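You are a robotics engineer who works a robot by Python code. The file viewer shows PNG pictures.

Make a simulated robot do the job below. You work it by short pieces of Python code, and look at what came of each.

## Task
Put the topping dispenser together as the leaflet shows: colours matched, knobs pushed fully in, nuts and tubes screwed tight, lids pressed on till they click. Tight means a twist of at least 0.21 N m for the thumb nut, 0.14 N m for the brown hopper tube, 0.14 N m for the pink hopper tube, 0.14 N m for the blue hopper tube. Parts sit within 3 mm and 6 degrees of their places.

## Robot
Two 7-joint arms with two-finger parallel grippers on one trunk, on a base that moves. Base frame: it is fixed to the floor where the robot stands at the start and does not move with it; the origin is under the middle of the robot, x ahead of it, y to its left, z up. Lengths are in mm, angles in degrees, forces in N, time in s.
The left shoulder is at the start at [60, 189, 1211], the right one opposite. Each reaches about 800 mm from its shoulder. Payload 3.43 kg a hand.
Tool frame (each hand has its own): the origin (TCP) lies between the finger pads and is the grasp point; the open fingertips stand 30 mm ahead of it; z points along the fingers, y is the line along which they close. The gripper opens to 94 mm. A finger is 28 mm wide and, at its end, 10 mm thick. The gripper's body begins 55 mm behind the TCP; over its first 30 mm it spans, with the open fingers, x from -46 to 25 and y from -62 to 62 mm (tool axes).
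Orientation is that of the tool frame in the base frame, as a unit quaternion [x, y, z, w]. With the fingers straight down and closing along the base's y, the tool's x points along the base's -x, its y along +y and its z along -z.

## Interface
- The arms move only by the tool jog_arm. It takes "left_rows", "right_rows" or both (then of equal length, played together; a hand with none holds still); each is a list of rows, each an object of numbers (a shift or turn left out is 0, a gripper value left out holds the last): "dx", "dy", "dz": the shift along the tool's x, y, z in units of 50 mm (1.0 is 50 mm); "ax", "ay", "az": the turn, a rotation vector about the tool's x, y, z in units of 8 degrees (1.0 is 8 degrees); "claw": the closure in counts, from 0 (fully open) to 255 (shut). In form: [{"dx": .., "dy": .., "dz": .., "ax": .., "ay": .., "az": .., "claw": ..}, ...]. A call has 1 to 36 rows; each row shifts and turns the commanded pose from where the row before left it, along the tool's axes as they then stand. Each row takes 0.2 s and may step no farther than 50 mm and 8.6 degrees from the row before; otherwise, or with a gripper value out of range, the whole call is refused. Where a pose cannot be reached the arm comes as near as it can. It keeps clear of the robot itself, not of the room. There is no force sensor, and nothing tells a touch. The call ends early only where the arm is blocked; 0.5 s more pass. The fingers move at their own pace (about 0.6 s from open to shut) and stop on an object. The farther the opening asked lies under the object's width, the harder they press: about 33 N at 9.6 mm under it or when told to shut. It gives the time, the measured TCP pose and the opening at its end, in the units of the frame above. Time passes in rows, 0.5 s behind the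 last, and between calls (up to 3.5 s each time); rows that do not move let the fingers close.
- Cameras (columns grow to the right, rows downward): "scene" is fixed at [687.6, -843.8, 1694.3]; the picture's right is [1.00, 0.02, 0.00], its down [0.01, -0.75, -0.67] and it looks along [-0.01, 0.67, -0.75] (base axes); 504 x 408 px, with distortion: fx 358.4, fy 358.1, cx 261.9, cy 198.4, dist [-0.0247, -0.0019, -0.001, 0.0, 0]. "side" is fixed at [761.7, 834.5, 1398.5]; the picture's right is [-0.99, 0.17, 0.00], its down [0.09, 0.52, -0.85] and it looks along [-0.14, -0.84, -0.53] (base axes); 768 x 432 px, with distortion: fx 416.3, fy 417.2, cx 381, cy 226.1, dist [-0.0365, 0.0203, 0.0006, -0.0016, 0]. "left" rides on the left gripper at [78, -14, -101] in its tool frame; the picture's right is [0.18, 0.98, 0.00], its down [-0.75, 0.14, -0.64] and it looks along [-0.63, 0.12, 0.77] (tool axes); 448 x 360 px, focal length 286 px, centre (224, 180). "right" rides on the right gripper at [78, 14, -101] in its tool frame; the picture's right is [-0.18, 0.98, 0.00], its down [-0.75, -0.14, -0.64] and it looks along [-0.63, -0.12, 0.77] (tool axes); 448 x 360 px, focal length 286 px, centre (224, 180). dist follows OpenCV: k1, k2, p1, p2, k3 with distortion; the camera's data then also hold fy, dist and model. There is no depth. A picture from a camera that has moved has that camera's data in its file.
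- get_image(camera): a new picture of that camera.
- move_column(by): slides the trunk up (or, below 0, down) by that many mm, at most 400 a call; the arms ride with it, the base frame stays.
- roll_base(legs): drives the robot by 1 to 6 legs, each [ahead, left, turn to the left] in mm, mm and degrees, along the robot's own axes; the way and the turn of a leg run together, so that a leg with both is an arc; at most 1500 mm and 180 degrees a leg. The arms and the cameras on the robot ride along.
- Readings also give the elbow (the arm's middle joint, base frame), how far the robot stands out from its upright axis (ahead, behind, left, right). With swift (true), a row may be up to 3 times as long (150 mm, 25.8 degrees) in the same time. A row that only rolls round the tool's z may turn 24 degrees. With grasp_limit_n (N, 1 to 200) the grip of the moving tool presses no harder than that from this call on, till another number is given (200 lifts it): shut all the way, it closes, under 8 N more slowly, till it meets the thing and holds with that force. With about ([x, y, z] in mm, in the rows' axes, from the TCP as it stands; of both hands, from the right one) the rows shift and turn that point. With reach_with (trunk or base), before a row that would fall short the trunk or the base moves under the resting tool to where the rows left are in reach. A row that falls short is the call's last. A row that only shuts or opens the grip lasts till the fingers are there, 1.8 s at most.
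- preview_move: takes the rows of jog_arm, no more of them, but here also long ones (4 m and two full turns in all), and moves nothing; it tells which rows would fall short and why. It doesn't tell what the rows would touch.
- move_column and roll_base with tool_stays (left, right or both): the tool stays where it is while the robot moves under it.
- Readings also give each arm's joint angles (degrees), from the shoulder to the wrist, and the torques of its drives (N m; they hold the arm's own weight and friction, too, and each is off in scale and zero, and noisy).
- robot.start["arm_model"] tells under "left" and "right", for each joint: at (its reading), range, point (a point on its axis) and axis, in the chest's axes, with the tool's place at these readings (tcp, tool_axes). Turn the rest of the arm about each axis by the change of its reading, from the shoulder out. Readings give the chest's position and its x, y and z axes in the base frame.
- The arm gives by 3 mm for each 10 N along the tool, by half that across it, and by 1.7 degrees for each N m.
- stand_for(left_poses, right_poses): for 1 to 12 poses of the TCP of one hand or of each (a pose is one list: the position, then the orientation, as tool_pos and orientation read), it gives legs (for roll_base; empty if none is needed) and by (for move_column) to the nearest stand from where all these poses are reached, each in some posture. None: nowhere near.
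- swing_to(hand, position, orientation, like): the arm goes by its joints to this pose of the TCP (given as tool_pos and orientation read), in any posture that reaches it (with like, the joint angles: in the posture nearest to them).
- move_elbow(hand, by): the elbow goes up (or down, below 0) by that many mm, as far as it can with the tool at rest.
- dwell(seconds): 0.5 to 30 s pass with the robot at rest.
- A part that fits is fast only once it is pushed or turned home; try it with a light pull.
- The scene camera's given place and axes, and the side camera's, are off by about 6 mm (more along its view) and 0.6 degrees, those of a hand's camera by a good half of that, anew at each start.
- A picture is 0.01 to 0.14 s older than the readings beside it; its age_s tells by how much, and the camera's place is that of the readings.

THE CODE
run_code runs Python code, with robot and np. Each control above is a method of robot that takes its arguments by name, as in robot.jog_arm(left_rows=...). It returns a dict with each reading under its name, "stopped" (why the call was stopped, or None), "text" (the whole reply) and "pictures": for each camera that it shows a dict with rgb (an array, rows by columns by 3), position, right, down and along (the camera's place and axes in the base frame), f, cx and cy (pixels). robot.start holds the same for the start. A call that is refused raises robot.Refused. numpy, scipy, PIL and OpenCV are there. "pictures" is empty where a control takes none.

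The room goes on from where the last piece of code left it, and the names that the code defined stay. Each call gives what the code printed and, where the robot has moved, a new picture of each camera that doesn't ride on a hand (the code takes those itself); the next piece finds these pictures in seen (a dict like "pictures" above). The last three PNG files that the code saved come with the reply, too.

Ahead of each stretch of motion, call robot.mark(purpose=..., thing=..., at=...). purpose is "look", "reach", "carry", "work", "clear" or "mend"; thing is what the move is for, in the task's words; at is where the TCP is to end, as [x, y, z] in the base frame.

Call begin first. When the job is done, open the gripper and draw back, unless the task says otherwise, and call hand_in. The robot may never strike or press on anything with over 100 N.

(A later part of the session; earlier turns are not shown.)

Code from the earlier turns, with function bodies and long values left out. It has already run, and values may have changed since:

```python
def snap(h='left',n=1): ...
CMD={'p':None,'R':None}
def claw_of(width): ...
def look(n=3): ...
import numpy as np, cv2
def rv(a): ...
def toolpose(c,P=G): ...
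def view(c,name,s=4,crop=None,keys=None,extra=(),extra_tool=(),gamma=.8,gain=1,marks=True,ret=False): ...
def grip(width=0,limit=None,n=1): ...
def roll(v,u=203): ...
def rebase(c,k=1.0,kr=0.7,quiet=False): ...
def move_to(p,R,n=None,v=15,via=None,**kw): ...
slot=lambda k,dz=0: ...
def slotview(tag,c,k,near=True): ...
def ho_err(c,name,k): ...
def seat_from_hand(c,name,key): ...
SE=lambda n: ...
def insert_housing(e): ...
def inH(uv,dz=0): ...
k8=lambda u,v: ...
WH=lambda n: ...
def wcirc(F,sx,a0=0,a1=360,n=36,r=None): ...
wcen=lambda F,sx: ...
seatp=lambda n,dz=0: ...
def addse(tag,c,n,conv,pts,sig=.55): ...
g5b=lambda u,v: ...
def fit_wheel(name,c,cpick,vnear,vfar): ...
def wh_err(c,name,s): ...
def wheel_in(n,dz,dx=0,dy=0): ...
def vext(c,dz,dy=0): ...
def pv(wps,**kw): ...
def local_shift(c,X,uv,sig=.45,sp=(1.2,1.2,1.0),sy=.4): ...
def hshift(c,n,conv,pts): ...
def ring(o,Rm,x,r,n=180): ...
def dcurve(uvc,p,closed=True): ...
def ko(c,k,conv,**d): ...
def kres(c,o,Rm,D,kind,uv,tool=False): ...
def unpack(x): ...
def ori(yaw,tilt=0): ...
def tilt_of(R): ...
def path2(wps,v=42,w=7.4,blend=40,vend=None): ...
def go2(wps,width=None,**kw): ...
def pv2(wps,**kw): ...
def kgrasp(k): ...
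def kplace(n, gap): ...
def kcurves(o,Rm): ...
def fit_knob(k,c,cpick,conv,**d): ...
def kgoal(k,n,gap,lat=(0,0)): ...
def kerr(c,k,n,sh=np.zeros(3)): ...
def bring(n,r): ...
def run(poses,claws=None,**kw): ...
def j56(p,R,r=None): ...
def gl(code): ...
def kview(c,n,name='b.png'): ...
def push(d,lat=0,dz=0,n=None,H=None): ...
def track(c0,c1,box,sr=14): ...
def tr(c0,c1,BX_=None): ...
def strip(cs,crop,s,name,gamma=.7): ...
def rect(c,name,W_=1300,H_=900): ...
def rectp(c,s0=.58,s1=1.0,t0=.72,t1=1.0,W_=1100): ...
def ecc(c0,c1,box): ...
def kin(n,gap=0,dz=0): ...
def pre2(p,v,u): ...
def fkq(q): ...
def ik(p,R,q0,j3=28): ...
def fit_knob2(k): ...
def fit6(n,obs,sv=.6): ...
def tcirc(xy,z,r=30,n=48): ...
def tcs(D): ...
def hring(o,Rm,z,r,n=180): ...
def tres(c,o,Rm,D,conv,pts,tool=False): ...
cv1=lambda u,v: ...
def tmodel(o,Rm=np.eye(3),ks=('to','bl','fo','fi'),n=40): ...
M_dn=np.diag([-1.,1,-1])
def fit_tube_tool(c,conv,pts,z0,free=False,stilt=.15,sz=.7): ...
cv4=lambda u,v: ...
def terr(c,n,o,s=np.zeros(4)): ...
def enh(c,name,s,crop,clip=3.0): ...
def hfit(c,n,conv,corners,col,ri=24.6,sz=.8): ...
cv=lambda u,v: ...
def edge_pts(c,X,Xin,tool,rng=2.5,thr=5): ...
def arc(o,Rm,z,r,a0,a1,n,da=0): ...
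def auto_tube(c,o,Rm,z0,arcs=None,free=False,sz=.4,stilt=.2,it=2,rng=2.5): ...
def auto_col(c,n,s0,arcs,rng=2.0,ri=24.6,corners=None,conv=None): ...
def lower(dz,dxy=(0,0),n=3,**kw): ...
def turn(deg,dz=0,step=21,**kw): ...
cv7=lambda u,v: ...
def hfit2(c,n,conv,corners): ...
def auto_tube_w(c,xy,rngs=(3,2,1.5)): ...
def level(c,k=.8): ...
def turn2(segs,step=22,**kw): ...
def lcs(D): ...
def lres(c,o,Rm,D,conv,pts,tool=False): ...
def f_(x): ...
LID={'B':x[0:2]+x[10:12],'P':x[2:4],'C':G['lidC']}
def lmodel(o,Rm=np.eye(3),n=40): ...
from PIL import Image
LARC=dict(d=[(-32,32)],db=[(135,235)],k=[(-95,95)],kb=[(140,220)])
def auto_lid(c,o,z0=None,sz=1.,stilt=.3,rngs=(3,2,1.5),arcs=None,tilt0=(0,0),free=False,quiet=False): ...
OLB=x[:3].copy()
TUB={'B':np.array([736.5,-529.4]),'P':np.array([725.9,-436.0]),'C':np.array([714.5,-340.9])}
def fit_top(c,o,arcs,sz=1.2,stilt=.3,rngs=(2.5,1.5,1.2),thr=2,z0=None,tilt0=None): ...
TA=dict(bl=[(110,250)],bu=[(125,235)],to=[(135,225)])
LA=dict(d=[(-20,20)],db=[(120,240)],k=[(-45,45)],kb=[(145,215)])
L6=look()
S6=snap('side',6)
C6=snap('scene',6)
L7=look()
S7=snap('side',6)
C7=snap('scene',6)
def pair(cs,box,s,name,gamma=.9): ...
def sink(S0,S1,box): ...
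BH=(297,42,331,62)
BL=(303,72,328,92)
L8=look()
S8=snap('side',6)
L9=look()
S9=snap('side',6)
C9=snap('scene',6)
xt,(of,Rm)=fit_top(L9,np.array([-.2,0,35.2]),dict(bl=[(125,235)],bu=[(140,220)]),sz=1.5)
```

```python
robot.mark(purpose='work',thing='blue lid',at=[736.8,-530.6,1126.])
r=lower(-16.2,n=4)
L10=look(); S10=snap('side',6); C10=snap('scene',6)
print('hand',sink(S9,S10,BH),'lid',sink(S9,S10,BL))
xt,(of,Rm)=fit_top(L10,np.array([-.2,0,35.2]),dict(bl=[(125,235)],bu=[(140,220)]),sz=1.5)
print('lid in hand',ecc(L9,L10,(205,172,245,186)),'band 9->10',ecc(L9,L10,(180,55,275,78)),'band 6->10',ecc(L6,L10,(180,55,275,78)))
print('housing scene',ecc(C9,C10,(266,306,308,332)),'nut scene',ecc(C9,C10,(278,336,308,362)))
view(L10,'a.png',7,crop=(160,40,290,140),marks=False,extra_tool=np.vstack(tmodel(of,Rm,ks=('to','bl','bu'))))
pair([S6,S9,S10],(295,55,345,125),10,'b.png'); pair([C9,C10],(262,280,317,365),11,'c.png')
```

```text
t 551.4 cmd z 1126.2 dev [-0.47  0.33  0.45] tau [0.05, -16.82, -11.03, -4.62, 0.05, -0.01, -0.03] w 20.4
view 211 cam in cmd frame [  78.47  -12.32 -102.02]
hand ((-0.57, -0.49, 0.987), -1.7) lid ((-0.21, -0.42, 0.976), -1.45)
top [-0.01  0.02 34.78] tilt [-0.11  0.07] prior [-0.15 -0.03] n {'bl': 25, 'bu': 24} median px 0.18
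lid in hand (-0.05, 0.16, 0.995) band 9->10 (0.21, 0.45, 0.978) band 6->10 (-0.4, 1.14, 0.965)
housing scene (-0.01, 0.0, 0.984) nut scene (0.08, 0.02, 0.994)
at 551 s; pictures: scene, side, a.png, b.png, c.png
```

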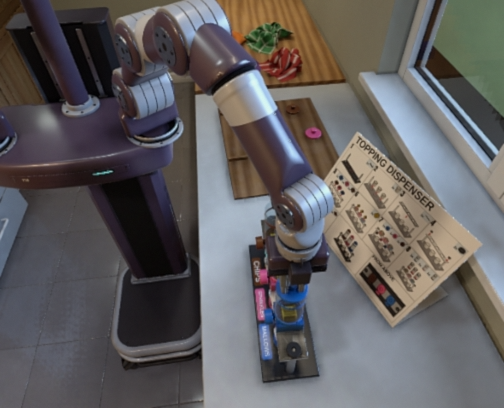

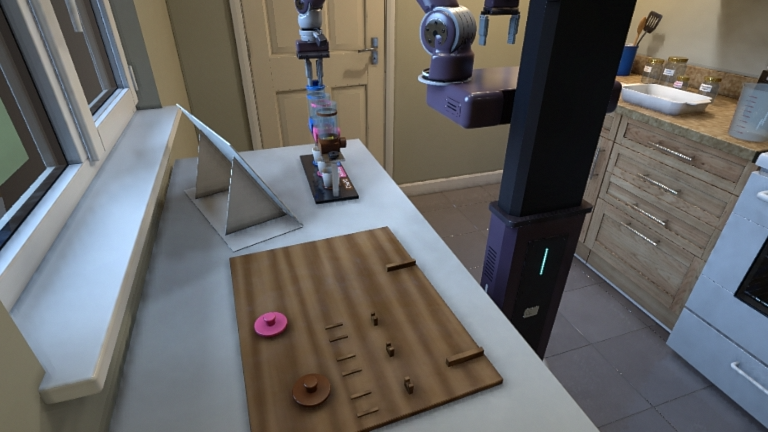

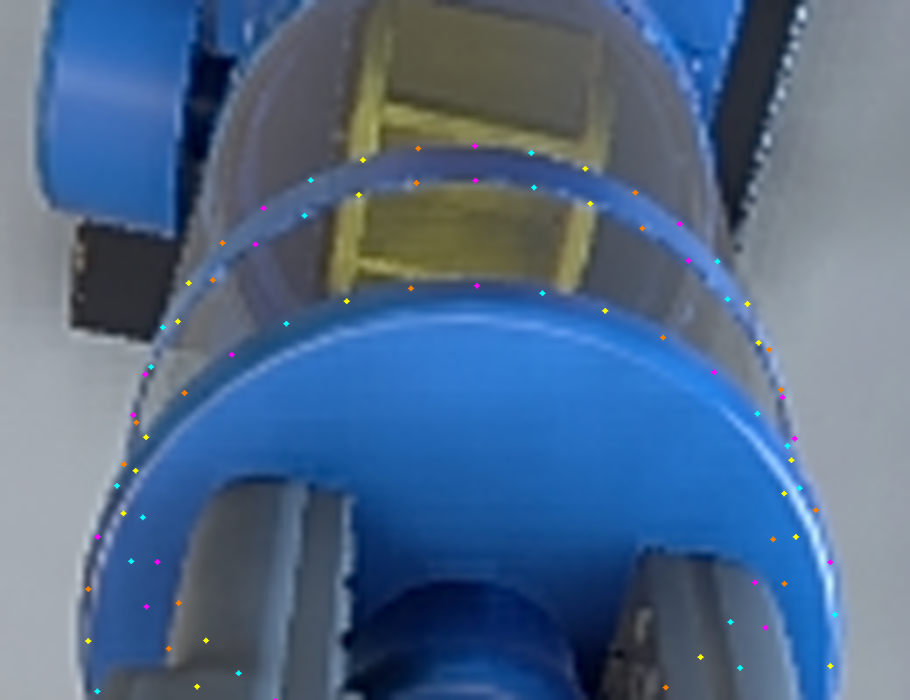

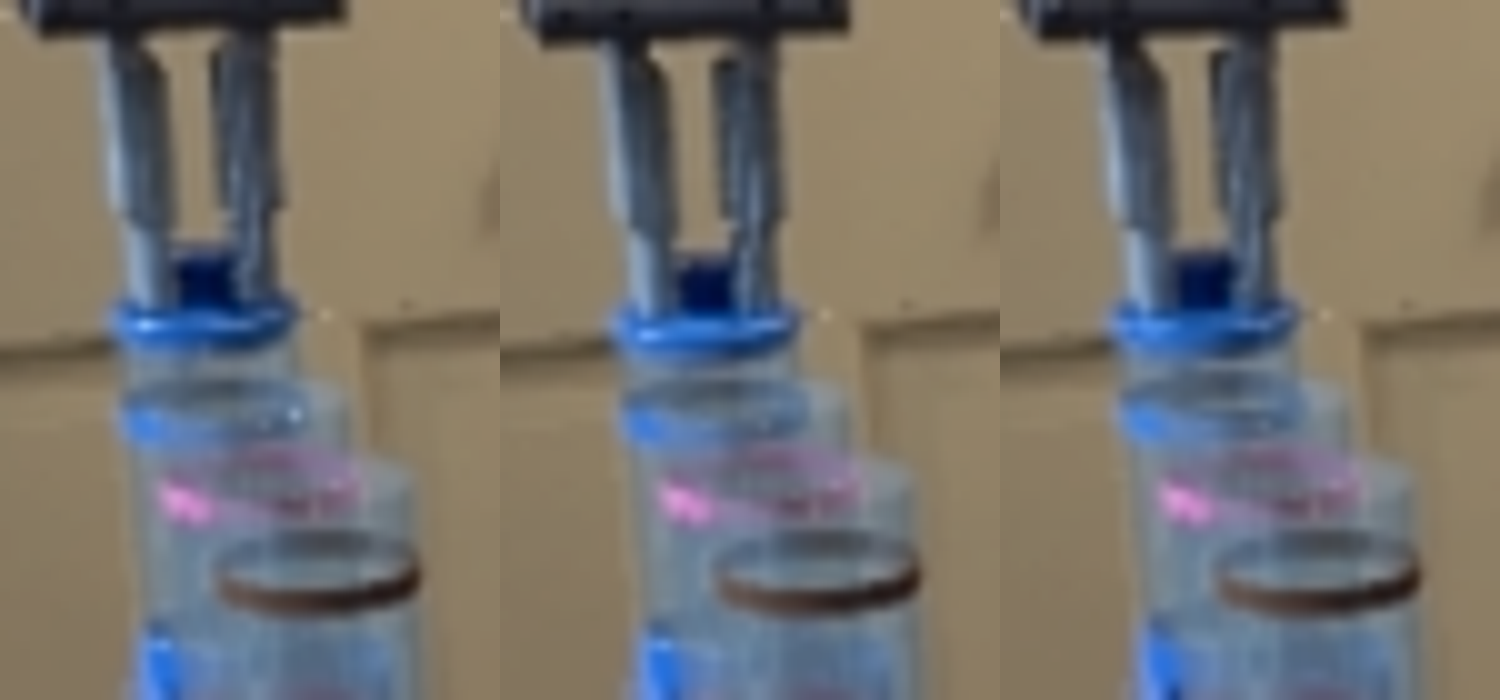

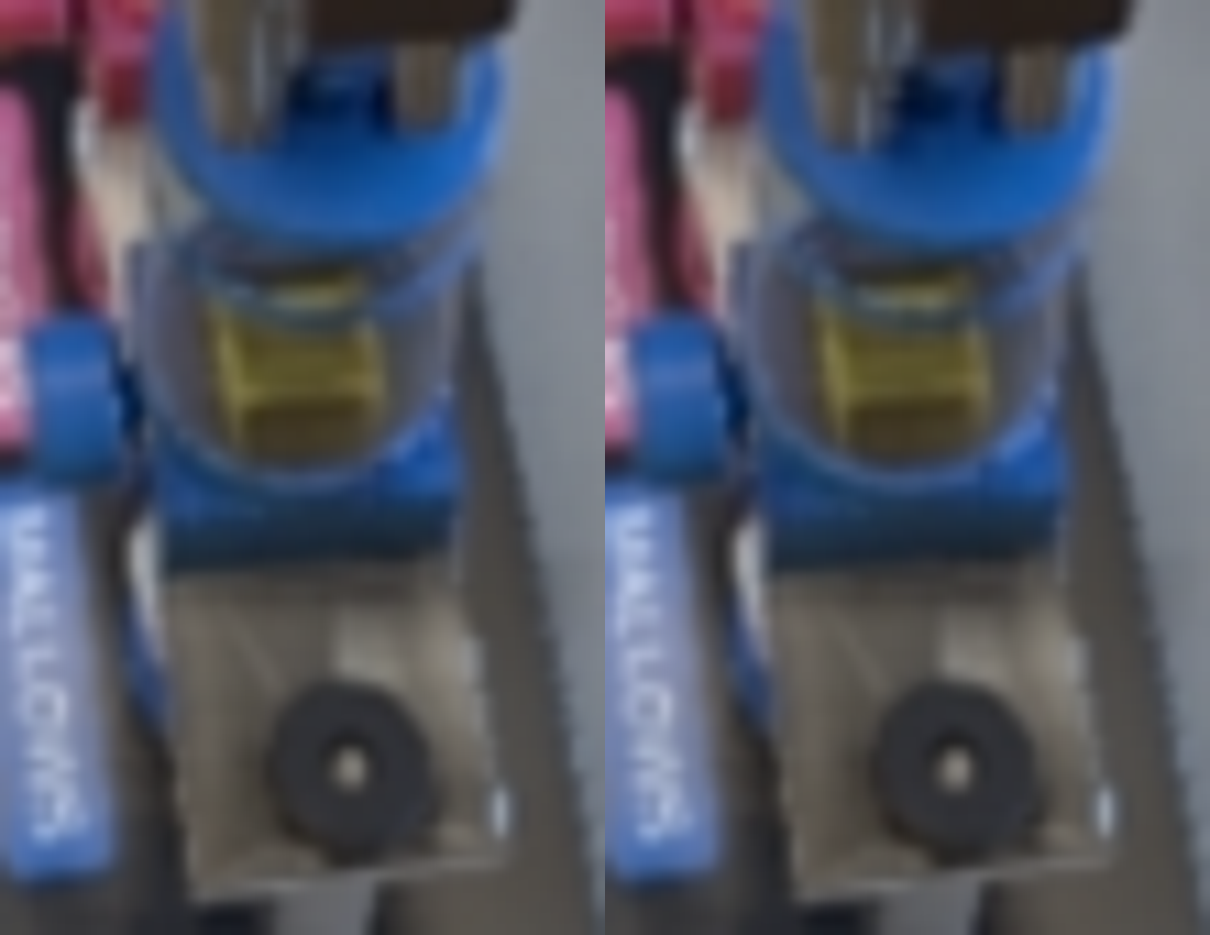

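```python
robot.mark(purpose='work',thing='blue lid',at=[736.8,-530.6,1122.5])
r=lower(4.0,n=2)
robot.mark(purpose='clear',thing='blue lid',at=[736.8,-530.6,1153.])
p0=CMD['p'].copy(); R0c=CMD['R'].copy()
run([(p0+[0,0,.6],R0c),(p0+[0,0,1.2],R0c),(p0+[0,0,2],R0c),(p0+[0,0,9],R0c),(p0+[0,0,22],R0c),(p0+[0,0,31],R0c)],[claw_of(38)]+[None]*5)
L11=look(); S11=snap('side',6); C11=snap('scene',6)
p,R=toolpose(L11); o=R.T@(np.r_[TUB['B'],1092.1]-p); print(o)
xl=auto_lid(L11,o,arcs=dict(d=[(-30,30)],db=[(110,250)],k=[(-80,80)],kb=[(145,215)]),sz=1.5,stilt=1.5,rngs=(4,2,1.5)); print(p+R@xl[:3])
xt,(of,Rm)=fit_top(L11,xl[:3]+[0,0,3.8],dict(bl=[(125,235)],bu=[(140,220)]),sz=1.5)
view(L11,'a.png',5,crop=(150,0,310,180),marks=False,extra_tool=np.vstack(tmodel(of,Rm,ks=('bl','bu'))+lmodel(xl[:3],rv([xl[3],xl[4],0])@M_dn)))
pair([S9,S11],(295,55,345,125),12,'b.png'); pair([C6,C11],(262,270,317,365),10,'c.png')
print('housing scene',ecc(C6,C11,(266,306,308,332)),'nut scene',ecc(C6,C11,(278,336,308,362)))
```

```text
t 552.0 cmd z 1122.2 dev [-0.19  1.01  2.42] tau [0.04, -13.37, -9.28, -3.99, -0.04, -0.34, 0.0] w 20.4
t 553.9 cmd [ 736.84 -530.56 1153.2 ] -83.26 | read-cmd [-0.04 -0.74  1.1 ] fk-cmd [-0.3   1.55  3.21] rot [-0.02  0.27 -0.09] [-0.12  0.26  0.03] w 38.0
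    q [31.8, 32.0, 20.5, 73.4, 0.2, 54.1, -34.3] tau [-0.29, -15.2, -10.71, -4.66, 0.05, 0.0, -0.03] chest [233.2, -145.1, 1288.0]
view 214 cam in cmd frame [  78.71  -13.5  -101.73]
[ 0.99  0.08 62.36]
lid [-0.04  0.39 61.93] tilt [-0.31  0.72] n {'d': 22, 'db': 17, 'k': 20, 'kb': 22} median px 0.13 []
[ 736.93 -530.39 1092.53]
top [ 0.08  0.47 65.19] tilt [-0.12  0.12] prior [-0.12  0.06] n {'bl': 26, 'bu': 21} median px 0.16
housing scene (-0.06, -0.04, 0.989) nut scene (0.04, 0.02, 0.993)
at 554 s; pictures: scene, side, a.png, b.png, c.png
```

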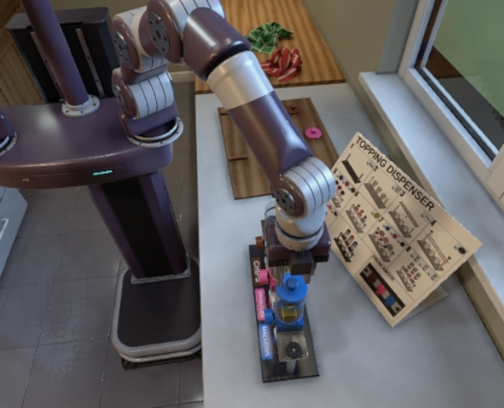

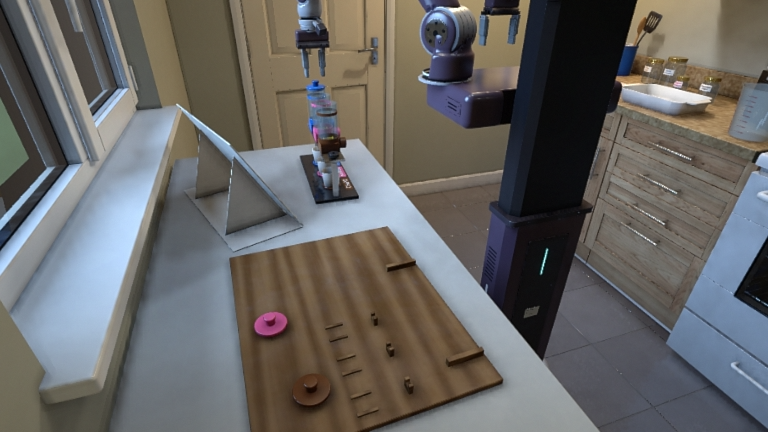

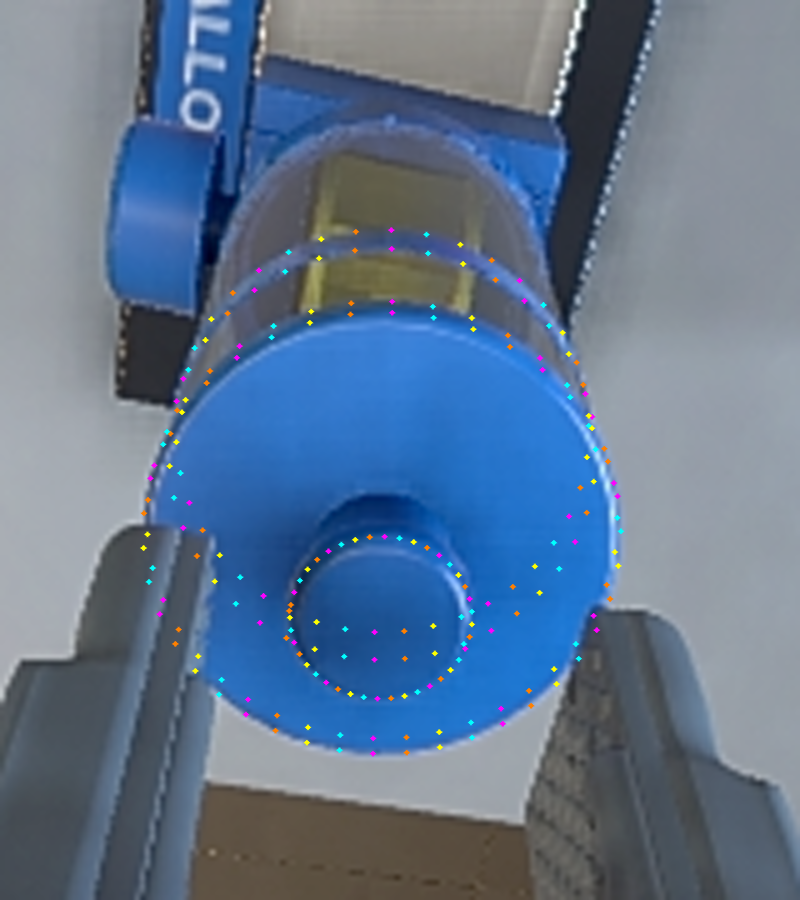

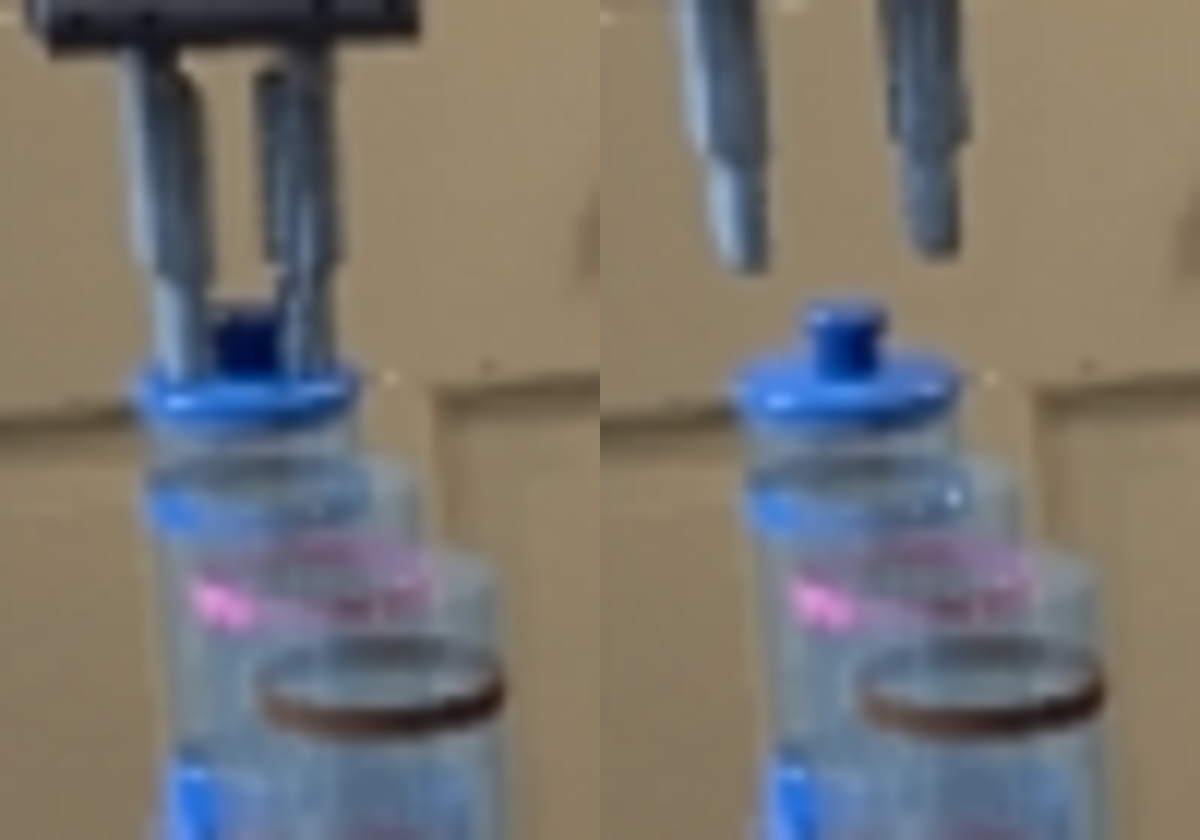

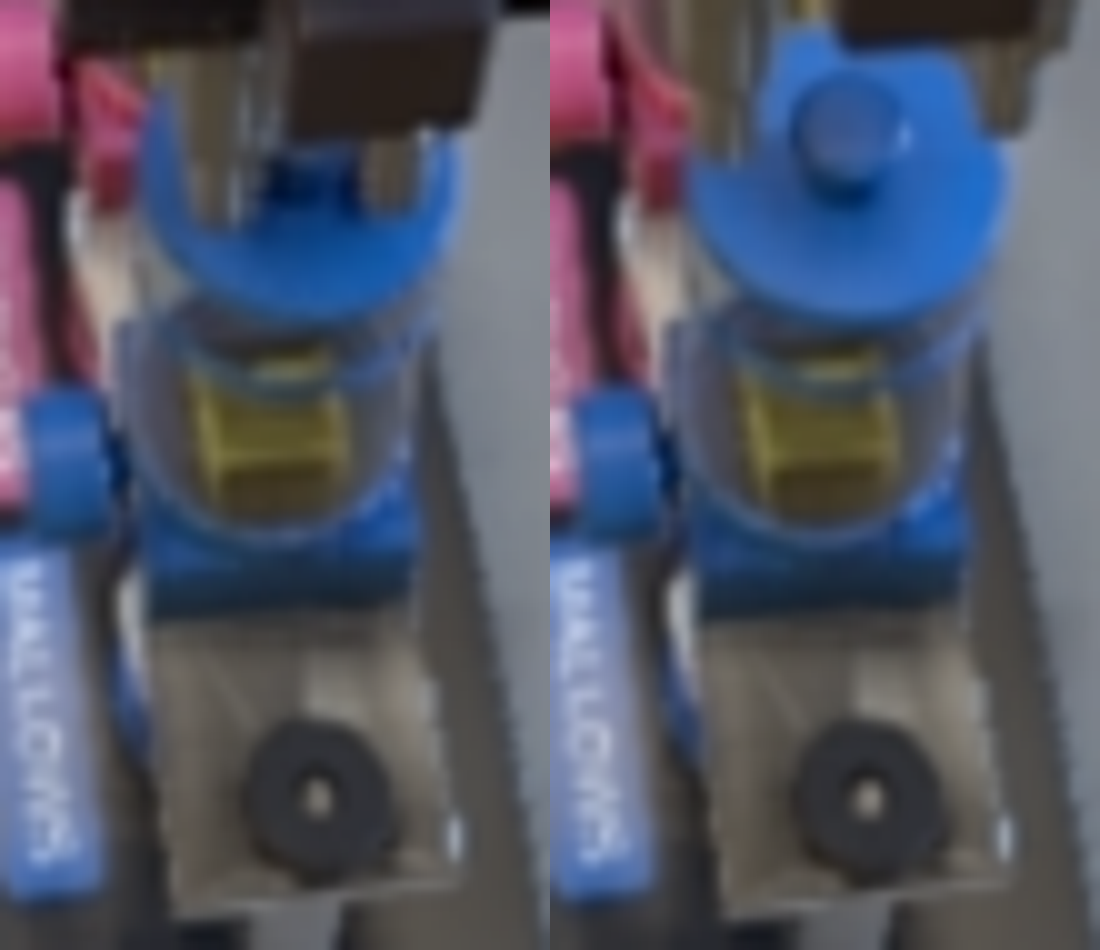

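```python
tgt=np.r_[LID['P'],908.]
robot.mark(purpose='reach',thing='pink lid',at=[868.1,245.8,874.])
roll(-15,205)
W=[(np.array([730,-230,1150.]),-83.2,0),(np.array([790,20,1075.]),-83.2,0),(np.array([864,232,960.]),-83.2,0),(tgt,-83.2,0)]
ps=path2(W,v=46,blend=70,vend=12)
for p,R in ps[::2]: print(p.round(0),j56(p,R))
print(pv2(W,v=46,blend=70,vend=12))
```

```text
t 555.5 rolled [-163.5, -1.2, -0.1] base uv [203.86 -20.91] -80.9 cmd [ 709.2 -373.9 1153.2] -83.36 zread 1152.0 1153.724427680676 w 38.0
[ 711. -358. 1153.] j1 33.2 radius 461 wrist z 172 lean out -0.1 lean along 0.2
[ 723. -281. 1151.] j1 41.5 radius 416 wrist z 170 lean out -0.1 lean along 0.2
[ 739. -192. 1138.] j1 53.5 radius 380 wrist z 157 lean out -0.2 lean along 0.2
[ 760. -107. 1113.] j1 66.8 radius 369 wrist z 132 lean out -0.2 lean along 0.1
[ 780.  -22. 1087.] j1 80.2 radius 378 wrist z 105 lean out -0.2 lean along 0.1
[ 804.   60. 1053.] j1 91.7 radius 409 wrist z 71 lean out -0.2 lean along 0.0
[ 831.  137. 1012.] j1 100.6 radius 455 wrist z 30 lean out -0.2 lean along 0.0
[857. 212. 967.] j1 107.6 radius 509 wrist z -15 lean out -0.2 lean along -0.0
[867. 243. 919.] j1 110.0 radius 533 wrist z -63 lean out -0.2 lean along -0.0
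(18, 'every row is in reach')
at 556 s; pictures: scene, side
```

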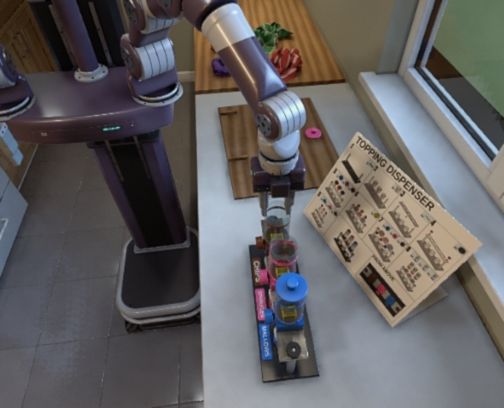

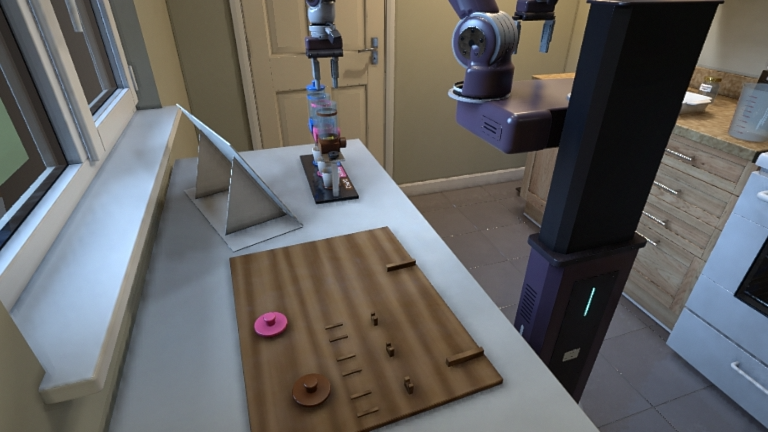

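```python
go2(W,v=46,blend=70,vend=12)
P1=look(); p,R=toolpose(P1); print(p,R[:,2])
o=R.T@(np.r_[LID['P'],842.5]-p); print(o)
LF=dict(d=[(-35,35)],db=[(110,250)],k=[(-80,80)],kb=[(145,215)])
xl=auto_lid(P1,o,arcs=LF,sz=1.,stilt=.3,rngs=(6,3,2,1.5)); print(p+R@xl[:3])
view(P1,'a.png',5,crop=(150,20,310,180),marks=False,extra_tool=np.vstack(lmodel(xl[:3],rv([xl[3],xl[4],0])@M_dn)))
```

```text
t 560.2 cmd [868.13 245.82 908.  ] -83.20 | read-cmd [-0.83  2.88  0.2 ] fk-cmd [-0.89  4.16  0.12] rot [-0.09  0.08 -0.15] [-0.13  0.28 -0.16] w 38.0
    q [110.2, 79.4, 13.9, 39.8, -0.1, 47.1, -112.5] tau [-0.1, -19.95, -10.33, -3.9, 0.03, -0.11, -0.03] chest [207.2, 18.8, 1288.0]
view 217 cam in cmd frame [  81.78  -12.04 -101.2 ]
[867.94 249.29 908.1 ] [-0. -0. -1.]
[-3.37 -0.02 65.6 ]
lid [-2.2  -0.38 65.57] tilt [-0.06  0.17] n {'d': 22, 'db': 15, 'k': 21, 'kb': 22} median px 0.08 []
[867.64 246.94 842.53]
at 560 s; pictures: scene, side, a.png
```

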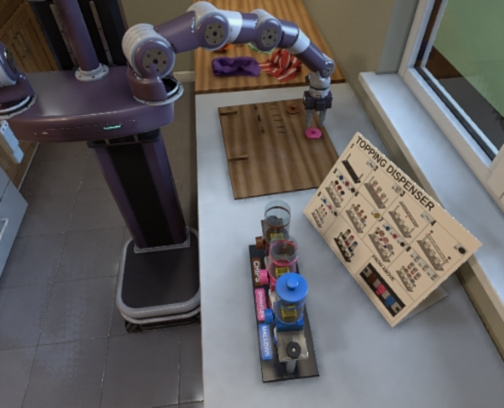

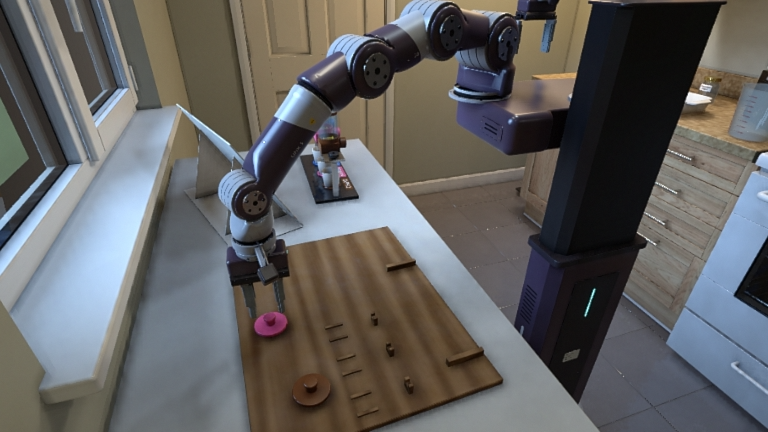

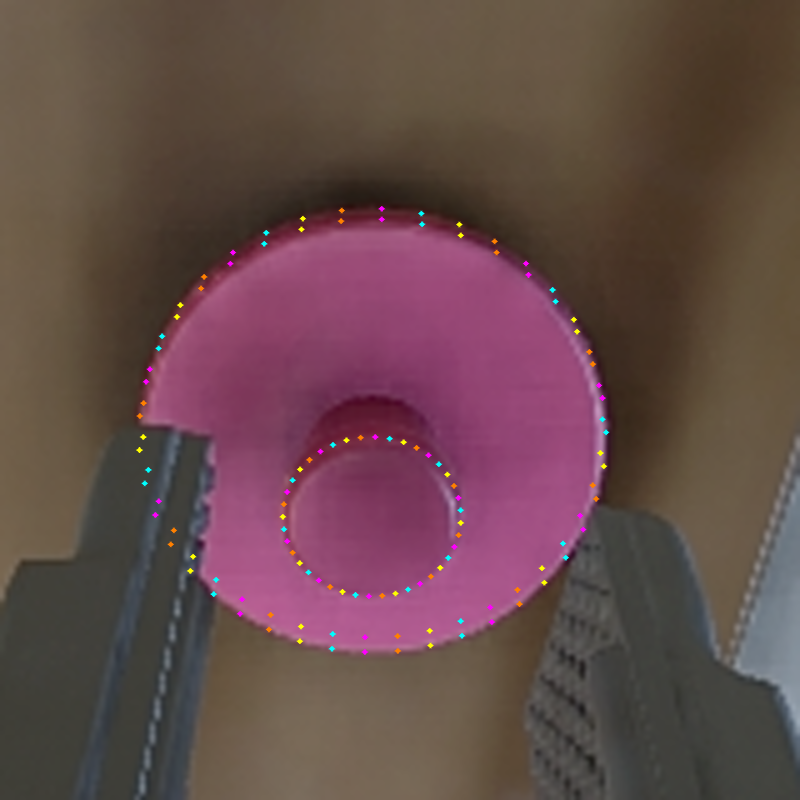

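```python
d=R@np.array([-1.6,-.3,34.1])
robot.mark(purpose='reach',thing='pink lid',at=[float(v_) for v_ in CMD['p']+d])
move_to(CMD['p']+d,level(P1,.5)@CMD['R'],v=14)
P2=look()
xl=auto_lid(P2,np.array([0,0,31.6]),arcs=LARC,sz=1.,rngs=(4,2,1.5))
view(P2,'a.png',4,crop=(130,70,330,230),marks=False,extra_tool=np.vstack(lmodel(xl[:3],rv([xl[3],xl[4],0])@M_dn)))
```

```text
t 561.4 cmd [867.93 244.13 873.9 ] -83.20 | read-cmd [-0.53  3.27  0.4 ] fk-cmd [-0.18  4.82  1.12] rot [-0.22  0.23 -0.15] [-0.2   0.22 -0.19] w 38.0
    q [110.1, 87.4, 10.9, 34.2, 0.0, 47.6, -112.5] tau [-0.34, -18.96, -9.72, -3.9, 0.06, -0.12, 0.0] chest [207.0, 18.8, 1288.0]
view 218 cam in cmd frame [  83.39  -12.21 -101.25]
lid [-1.1  -0.06 31.63] tilt [-0.08  0.2 ] n {'d': 22, 'db': 20, 'k': 22, 'kb': 12} median px 0.13 []
at 561 s; pictures: scene, side, a.png
```

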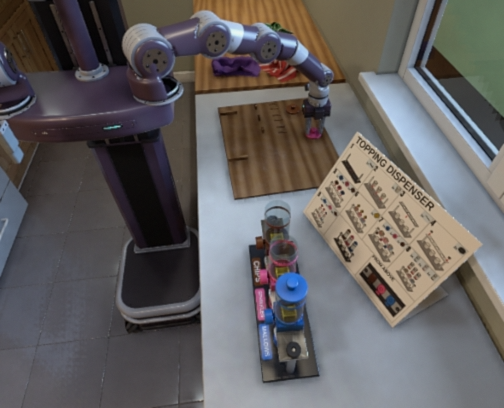

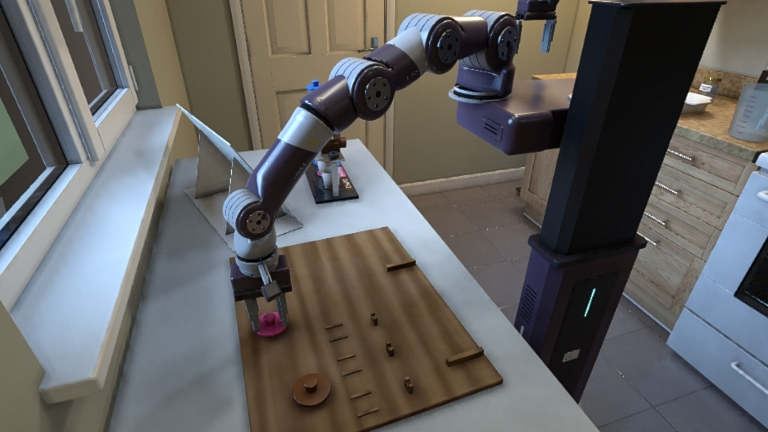

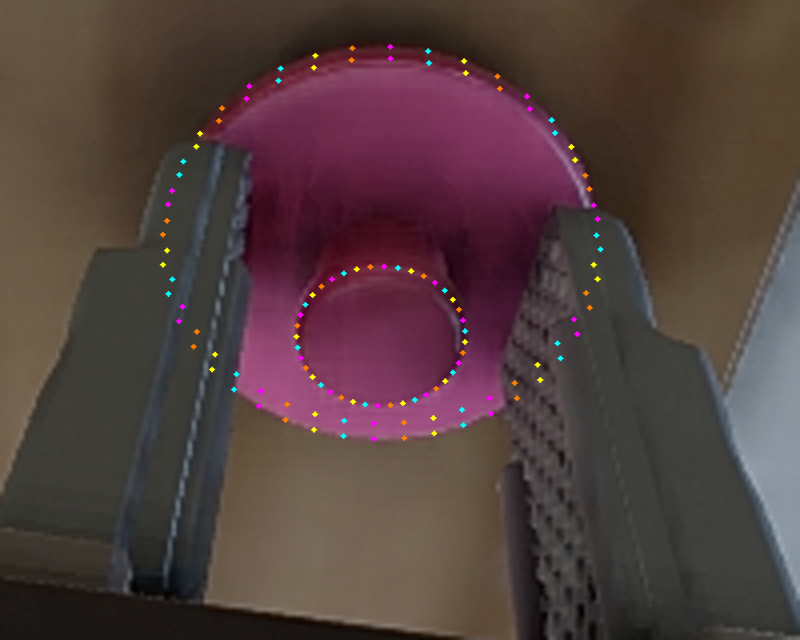

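```python
grip(0,25)
P3=look()
xl=auto_lid(P3,xl[:3],arcs=LA,sz=.5); OLP=xl[:3].copy()
view(P3,'a.png',4,crop=(130,70,330,230),marks=False,extra_tool=np.vstack(lmodel(xl[:3],rv([xl[3],xl[4],0])@M_dn)))
rebase(P3,[.8,.8,0],.5)
pt=pre2(np.r_[TUB['P']+[-.5,0],1152],-90,204); print(pt)
p0=CMD['p'].copy()
W=[(p0+[0,0,55],CMD['yaw'],0),(np.array([778,10,1070.]),-83.2,0),(np.array([730,-215,1154.]),-83.2,0),(pt,-83.2,0)]
ps=path2(W,v=46,blend=65,vend=14)
for p,R in ps[::2]: print(p.round(0),j56(p,R))
print(pv2(W,v=46,blend=65,vend=14))
```

```text
t 562.5 cmd [867.93 244.13 873.9 ] -83.20 | read-cmd [-0.43  2.87  0.5 ] fk-cmd [0.25 4.07 1.29] rot [-0.22  0.23 -0.15] [-0.25  0.3  -0.29] w 20.4
    q [110.0, 87.5, 10.8, 34.1, 0.0, 47.8, -112.5] tau [0.41, -18.42, -10.22, -4.19, 0.1, 0.05, -0.07] chest [207.0, 18.9, 1288.0]
view 219 cam in cmd frame [  83.17  -12.03 -101.35]
lid [-1.09 -0.   31.66] tilt [0.01 0.22] n {'d': 17, 'db': 21, 'k': 18, 'kb': 22} median px 0.2 []
rebase [0.03 3.9  0.56] [-0.24  0.25 -0.24]
[ 714.33 -367.7  1152.  ]
[868. 247. 889.] j1 109.9 radius 532 wrist z -93 lean out -0.0 lean along 0.1
[855. 213. 948.] j1 107.2 radius 505 wrist z -34 lean out 0.0 lean along 0.1
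[828. 142. 991.] j1 100.6 radius 452 wrist z 9 lean out 0.0 lean along 0.1
[ 801.   71. 1034.] j1 92.4 radius 407 wrist z 51 lean out 0.0 lean along 0.1
[ 777.   -3. 1073.] j1 82.1 radius 374 wrist z 90 lean out 0.0 lean along 0.1
[ 758.  -82. 1104.] j1 69.6 radius 363 wrist z 121 lean out 0.1 lean along 0.1
[ 741. -162. 1134.] j1 56.8 radius 372 wrist z 151 lean out 0.1 lean along 0.1
[ 727. -245. 1152.] j1 45.0 radius 401 wrist z 169 lean out 0.1 lean along 0.0
[ 718. -328. 1153.] j1 35.8 radius 449 wrist z 170 lean out 0.1 lean along 0.0
[ 714. -368. 1152.] j1 32.0 radius 475 wrist z 169 lean out 0.1 lean along 0.0
(19, 'every row is in reach')
at 563 s; pictures: scene, side, a.png
```

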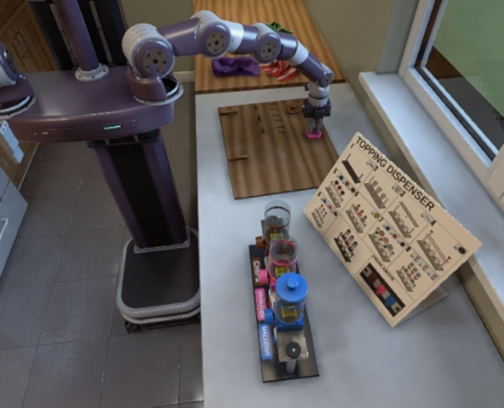

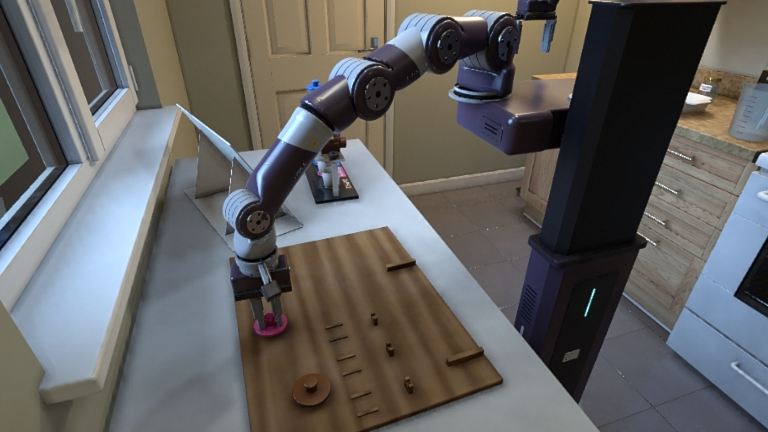

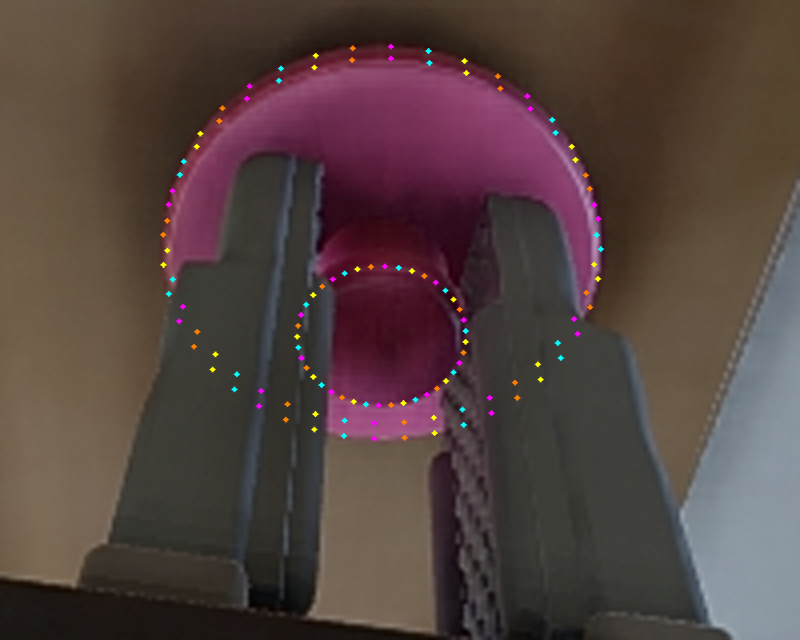

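```python
robot.mark(purpose='carry',thing='pink lid',at=[725.4,-436.,1152.])
go2(W,v=46,blend=65,vend=14)
roll(-90,204)
P4=look(); p,R=toolpose(P4); print(p,R[:,2])
o=R.T@(np.r_[TUB['P'],1088.3]-p); print(o)
xl=auto_lid(P4,OLP,arcs=LA,sz=.3)
for A_ in (dict(bl=[(110,250)]),TA):
    xt,(of,Rm)=fit_top(P4,o,A_,rngs=(4,2.5,1.5,1.2))
view(P4,'a.png',7,crop=(160,20,290,130),marks=False,extra_tool=np.vstack(tmodel(of,Rm,ks=('to','bl','bu'))))
view(P4,'b.png',3,crop=(100,0,350,220),marks=False)
```

```text
t 566.8 cmd [ 714.33 -367.7  1152.  ] -83.20 | read-cmd [ 0.97 -2.9   1.8 ] fk-cmd [ 0.06 -0.36  2.12] rot [-0.1   0.24 -0.15] [-0.08  0.28 -0.22] w 20.4
    q [32.5, 32.8, 20.8, 71.9, 0.3, 54.6, -35.1] tau [0.1, -15.2, -10.63, -4.78, 0.15, -0.09, -0.08] chest [205.5, 16.3, 1288.2]
t 568.4 rolled [69.2, 0.1, 0.0] base uv [205.27 -87.36] -81.1 cmd [ 726.64 -439.72 1152.  ] -83.41 zread 1151.8 1153.0085499010195 w 20.4
view 220 cam in cmd frame [  78.22  -12.03 -101.5 ]
[ 727.11 -439.64 1152.22] [-0. -0. -1.]
[ 3.86 -0.46 63.92]
lid [-0.88  0.35 31.75] tilt [0.   0.11] n {'d': 20, 'db': 19, 'k': 21, 'kb': 22} median px 0.11 []
top [ 2.23  0.27 63.58] tilt [-0.3   0.11] prior [-0.3   0.09] n {'bl': 23} median px 0.26
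top [ 4.38 -0.05 64.01] tilt [-0.11  0.16] prior [-0.3   0.09] n {'bl': 24, 'bu': 26, 'to': 20} median px 0.32
at 568 s; pictures: scene, side, a.png, b.png
```

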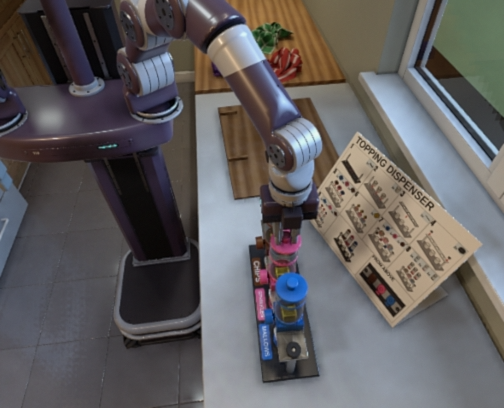

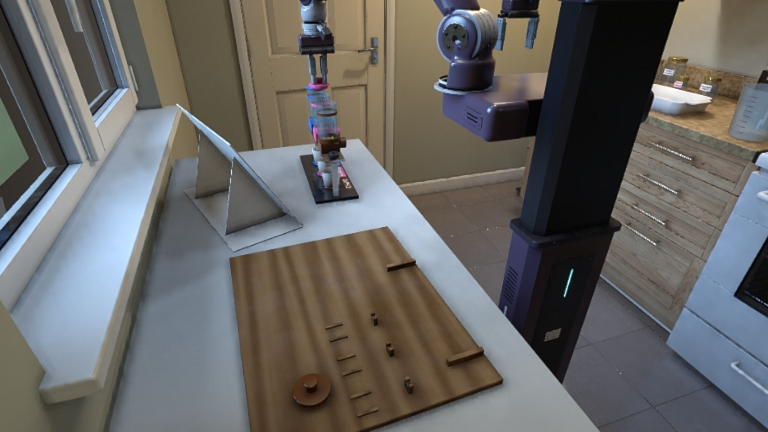

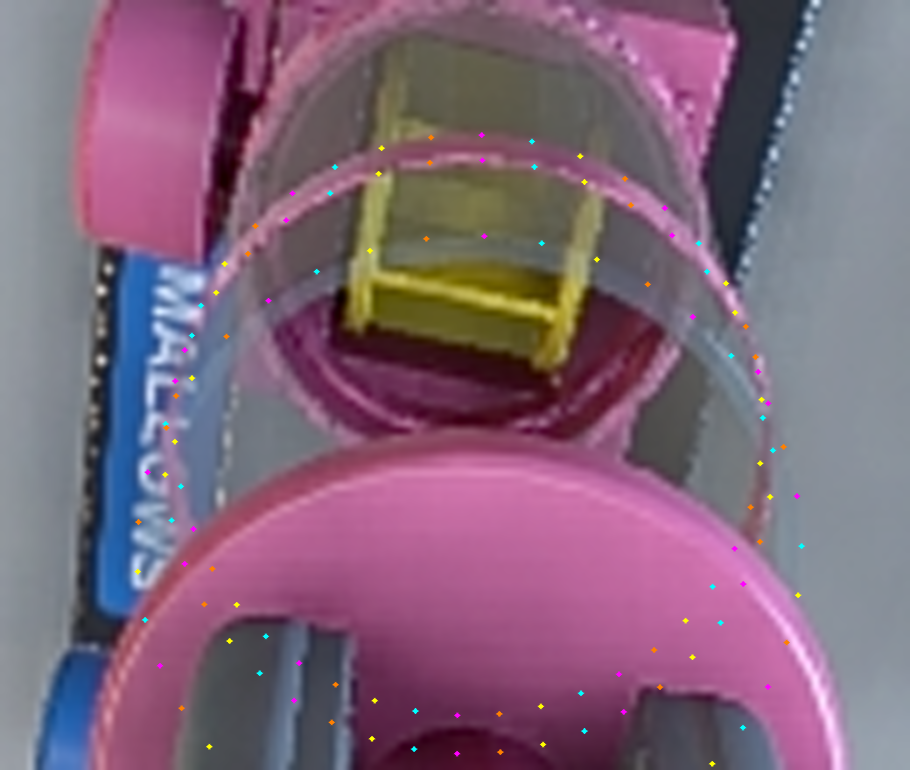

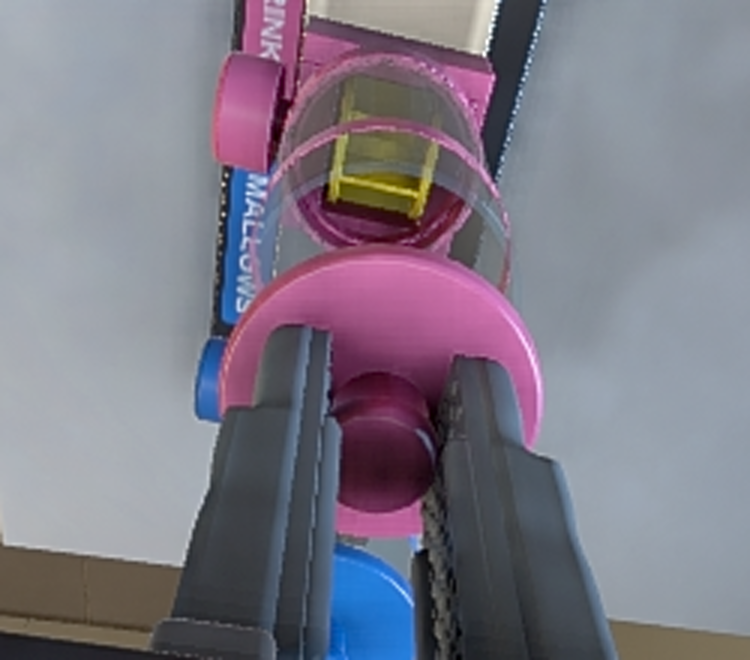

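```python
OLP=xl[:3].copy()
xt,(of,Rm)=fit_top(P4,xt[:3],dict(bl=[(105,255)]),rngs=(1.5,1.2))
d=R@np.array([4.6,-.35,17.8])
robot.mark(purpose='carry',thing='pink lid',at=[float(CMD['p'][0]+d[0]),float(CMD['p'][1]+d[1]),1123.])
move_to(CMD['p']+d,level(P4,.5)@CMD['R'],n=5,via=[CMD['p']+[d[0],d[1],-11]])
P5=look(); print(toolpose(P5)[0])
o=np.array([-.4,.2,46.2])
for A_ in (dict(bl=[(120,240)]),dict(bl=[(120,240)],bu=[(135,225)])):
    xt,(of,Rm)=fit_top(P5,o,A_,sz=.7,rngs=(2,1.5,1.2))
view(P5,'a.png',7,crop=(160,40,290,140),marks=False,extra_tool=np.vstack(tmodel(of,Rm,ks=('to','bl','bu'))))
```

```text
top [ 4.55 -0.2  64.07] tilt [-0.28  0.09] prior [-0.3   0.09] n {'bl': 21} median px 0.09
t 570.6 cmd [ 725.67 -435.23 1134.19] -83.41 | read-cmd [-1.57  1.33  0.01] fk-cmd [-1.03  1.58  1.53] rot [-0.16  0.38  0.05] [-0.27  0.4   0.06] w 20.4
    q [32.8, 32.9, 22.4, 73.3, 0.4, 51.4, -35.4] tau [-0.17, -15.37, -10.55, -4.54, 0.04, 0.04, -0.03] chest [217.3, -54.3, 1287.1]
view 221 cam in cmd frame [  80.91  -12.51 -102.28]
[ 724.96 -433.3  1134.94]
top [-0.26 -1.2  46.24] tilt [-0.25  0.1 ] prior [-0.25  0.11] n {'bl': 16} median px 0.33
top [-0.45  0.04 46.23] tilt [-0.23  0.11] prior [-0.25  0.11] n {'bl': 11, 'bu': 23} median px 0.2
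at 571 s; pictures: scene, side, a.png
```

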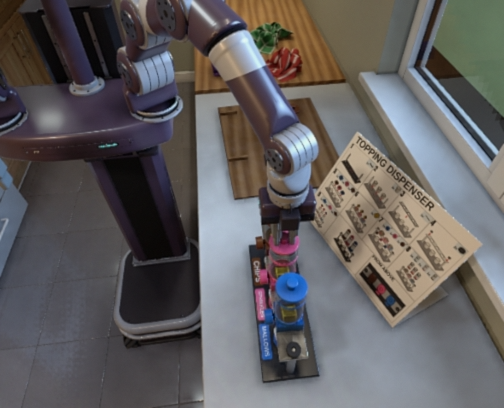

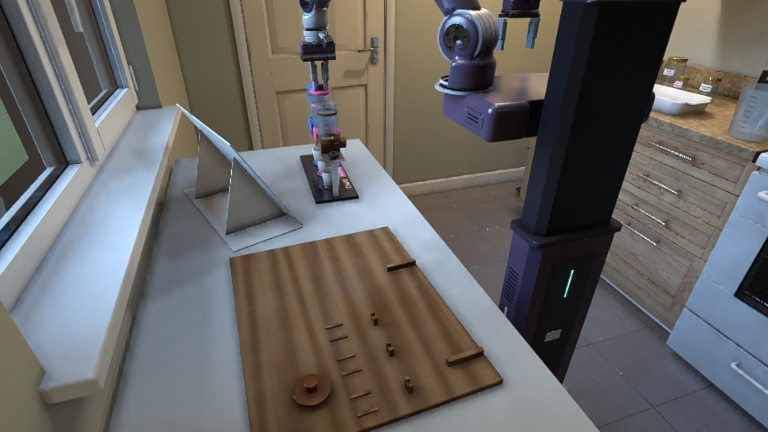

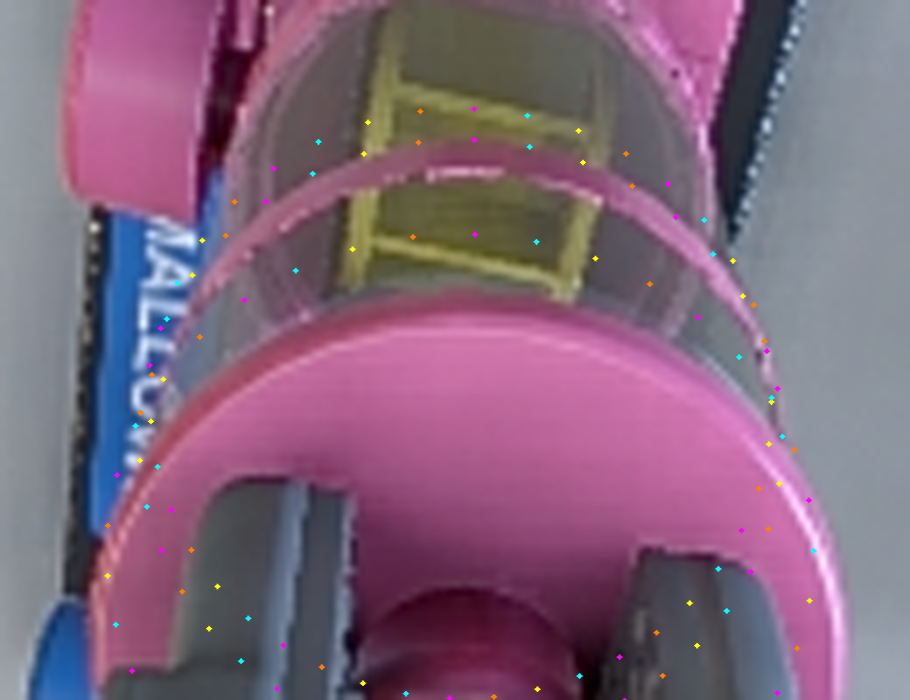

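```python
o=np.array([-3.6,0,46.2])
for A_ in (dict(bl=[(120,240)]),dict(bl=[(120,240)],bu=[(135,225)])):
    xt,(of,Rm)=fit_top(P5,o,A_,sz=1.,rngs=(2,1.5,1.2))
xl=auto_lid(P5,OLP,arcs=LA,sz=.3)
view(P5,'a.png',7,crop=(160,40,290,140),marks=False,extra_tool=np.vstack(tmodel(of,Rm,ks=('to','bl','bu'))))
```

```text
top [-2.87  1.09 46.22] tilt [-0.24  0.11] prior [-0.25  0.11] n {'bl': 23} median px 0.08
top [-2.99  1.07 46.01] tilt [-0.22  0.23] prior [-0.25  0.11] n {'bl': 23, 'bu': 24} median px 0.23
lid [-0.92  0.37 31.84] tilt [0.   0.16] n {'d': 19, 'db': 18, 'k': 21, 'kb': 22} median px 0.14 []
at 571 s; pictures: a.png
```

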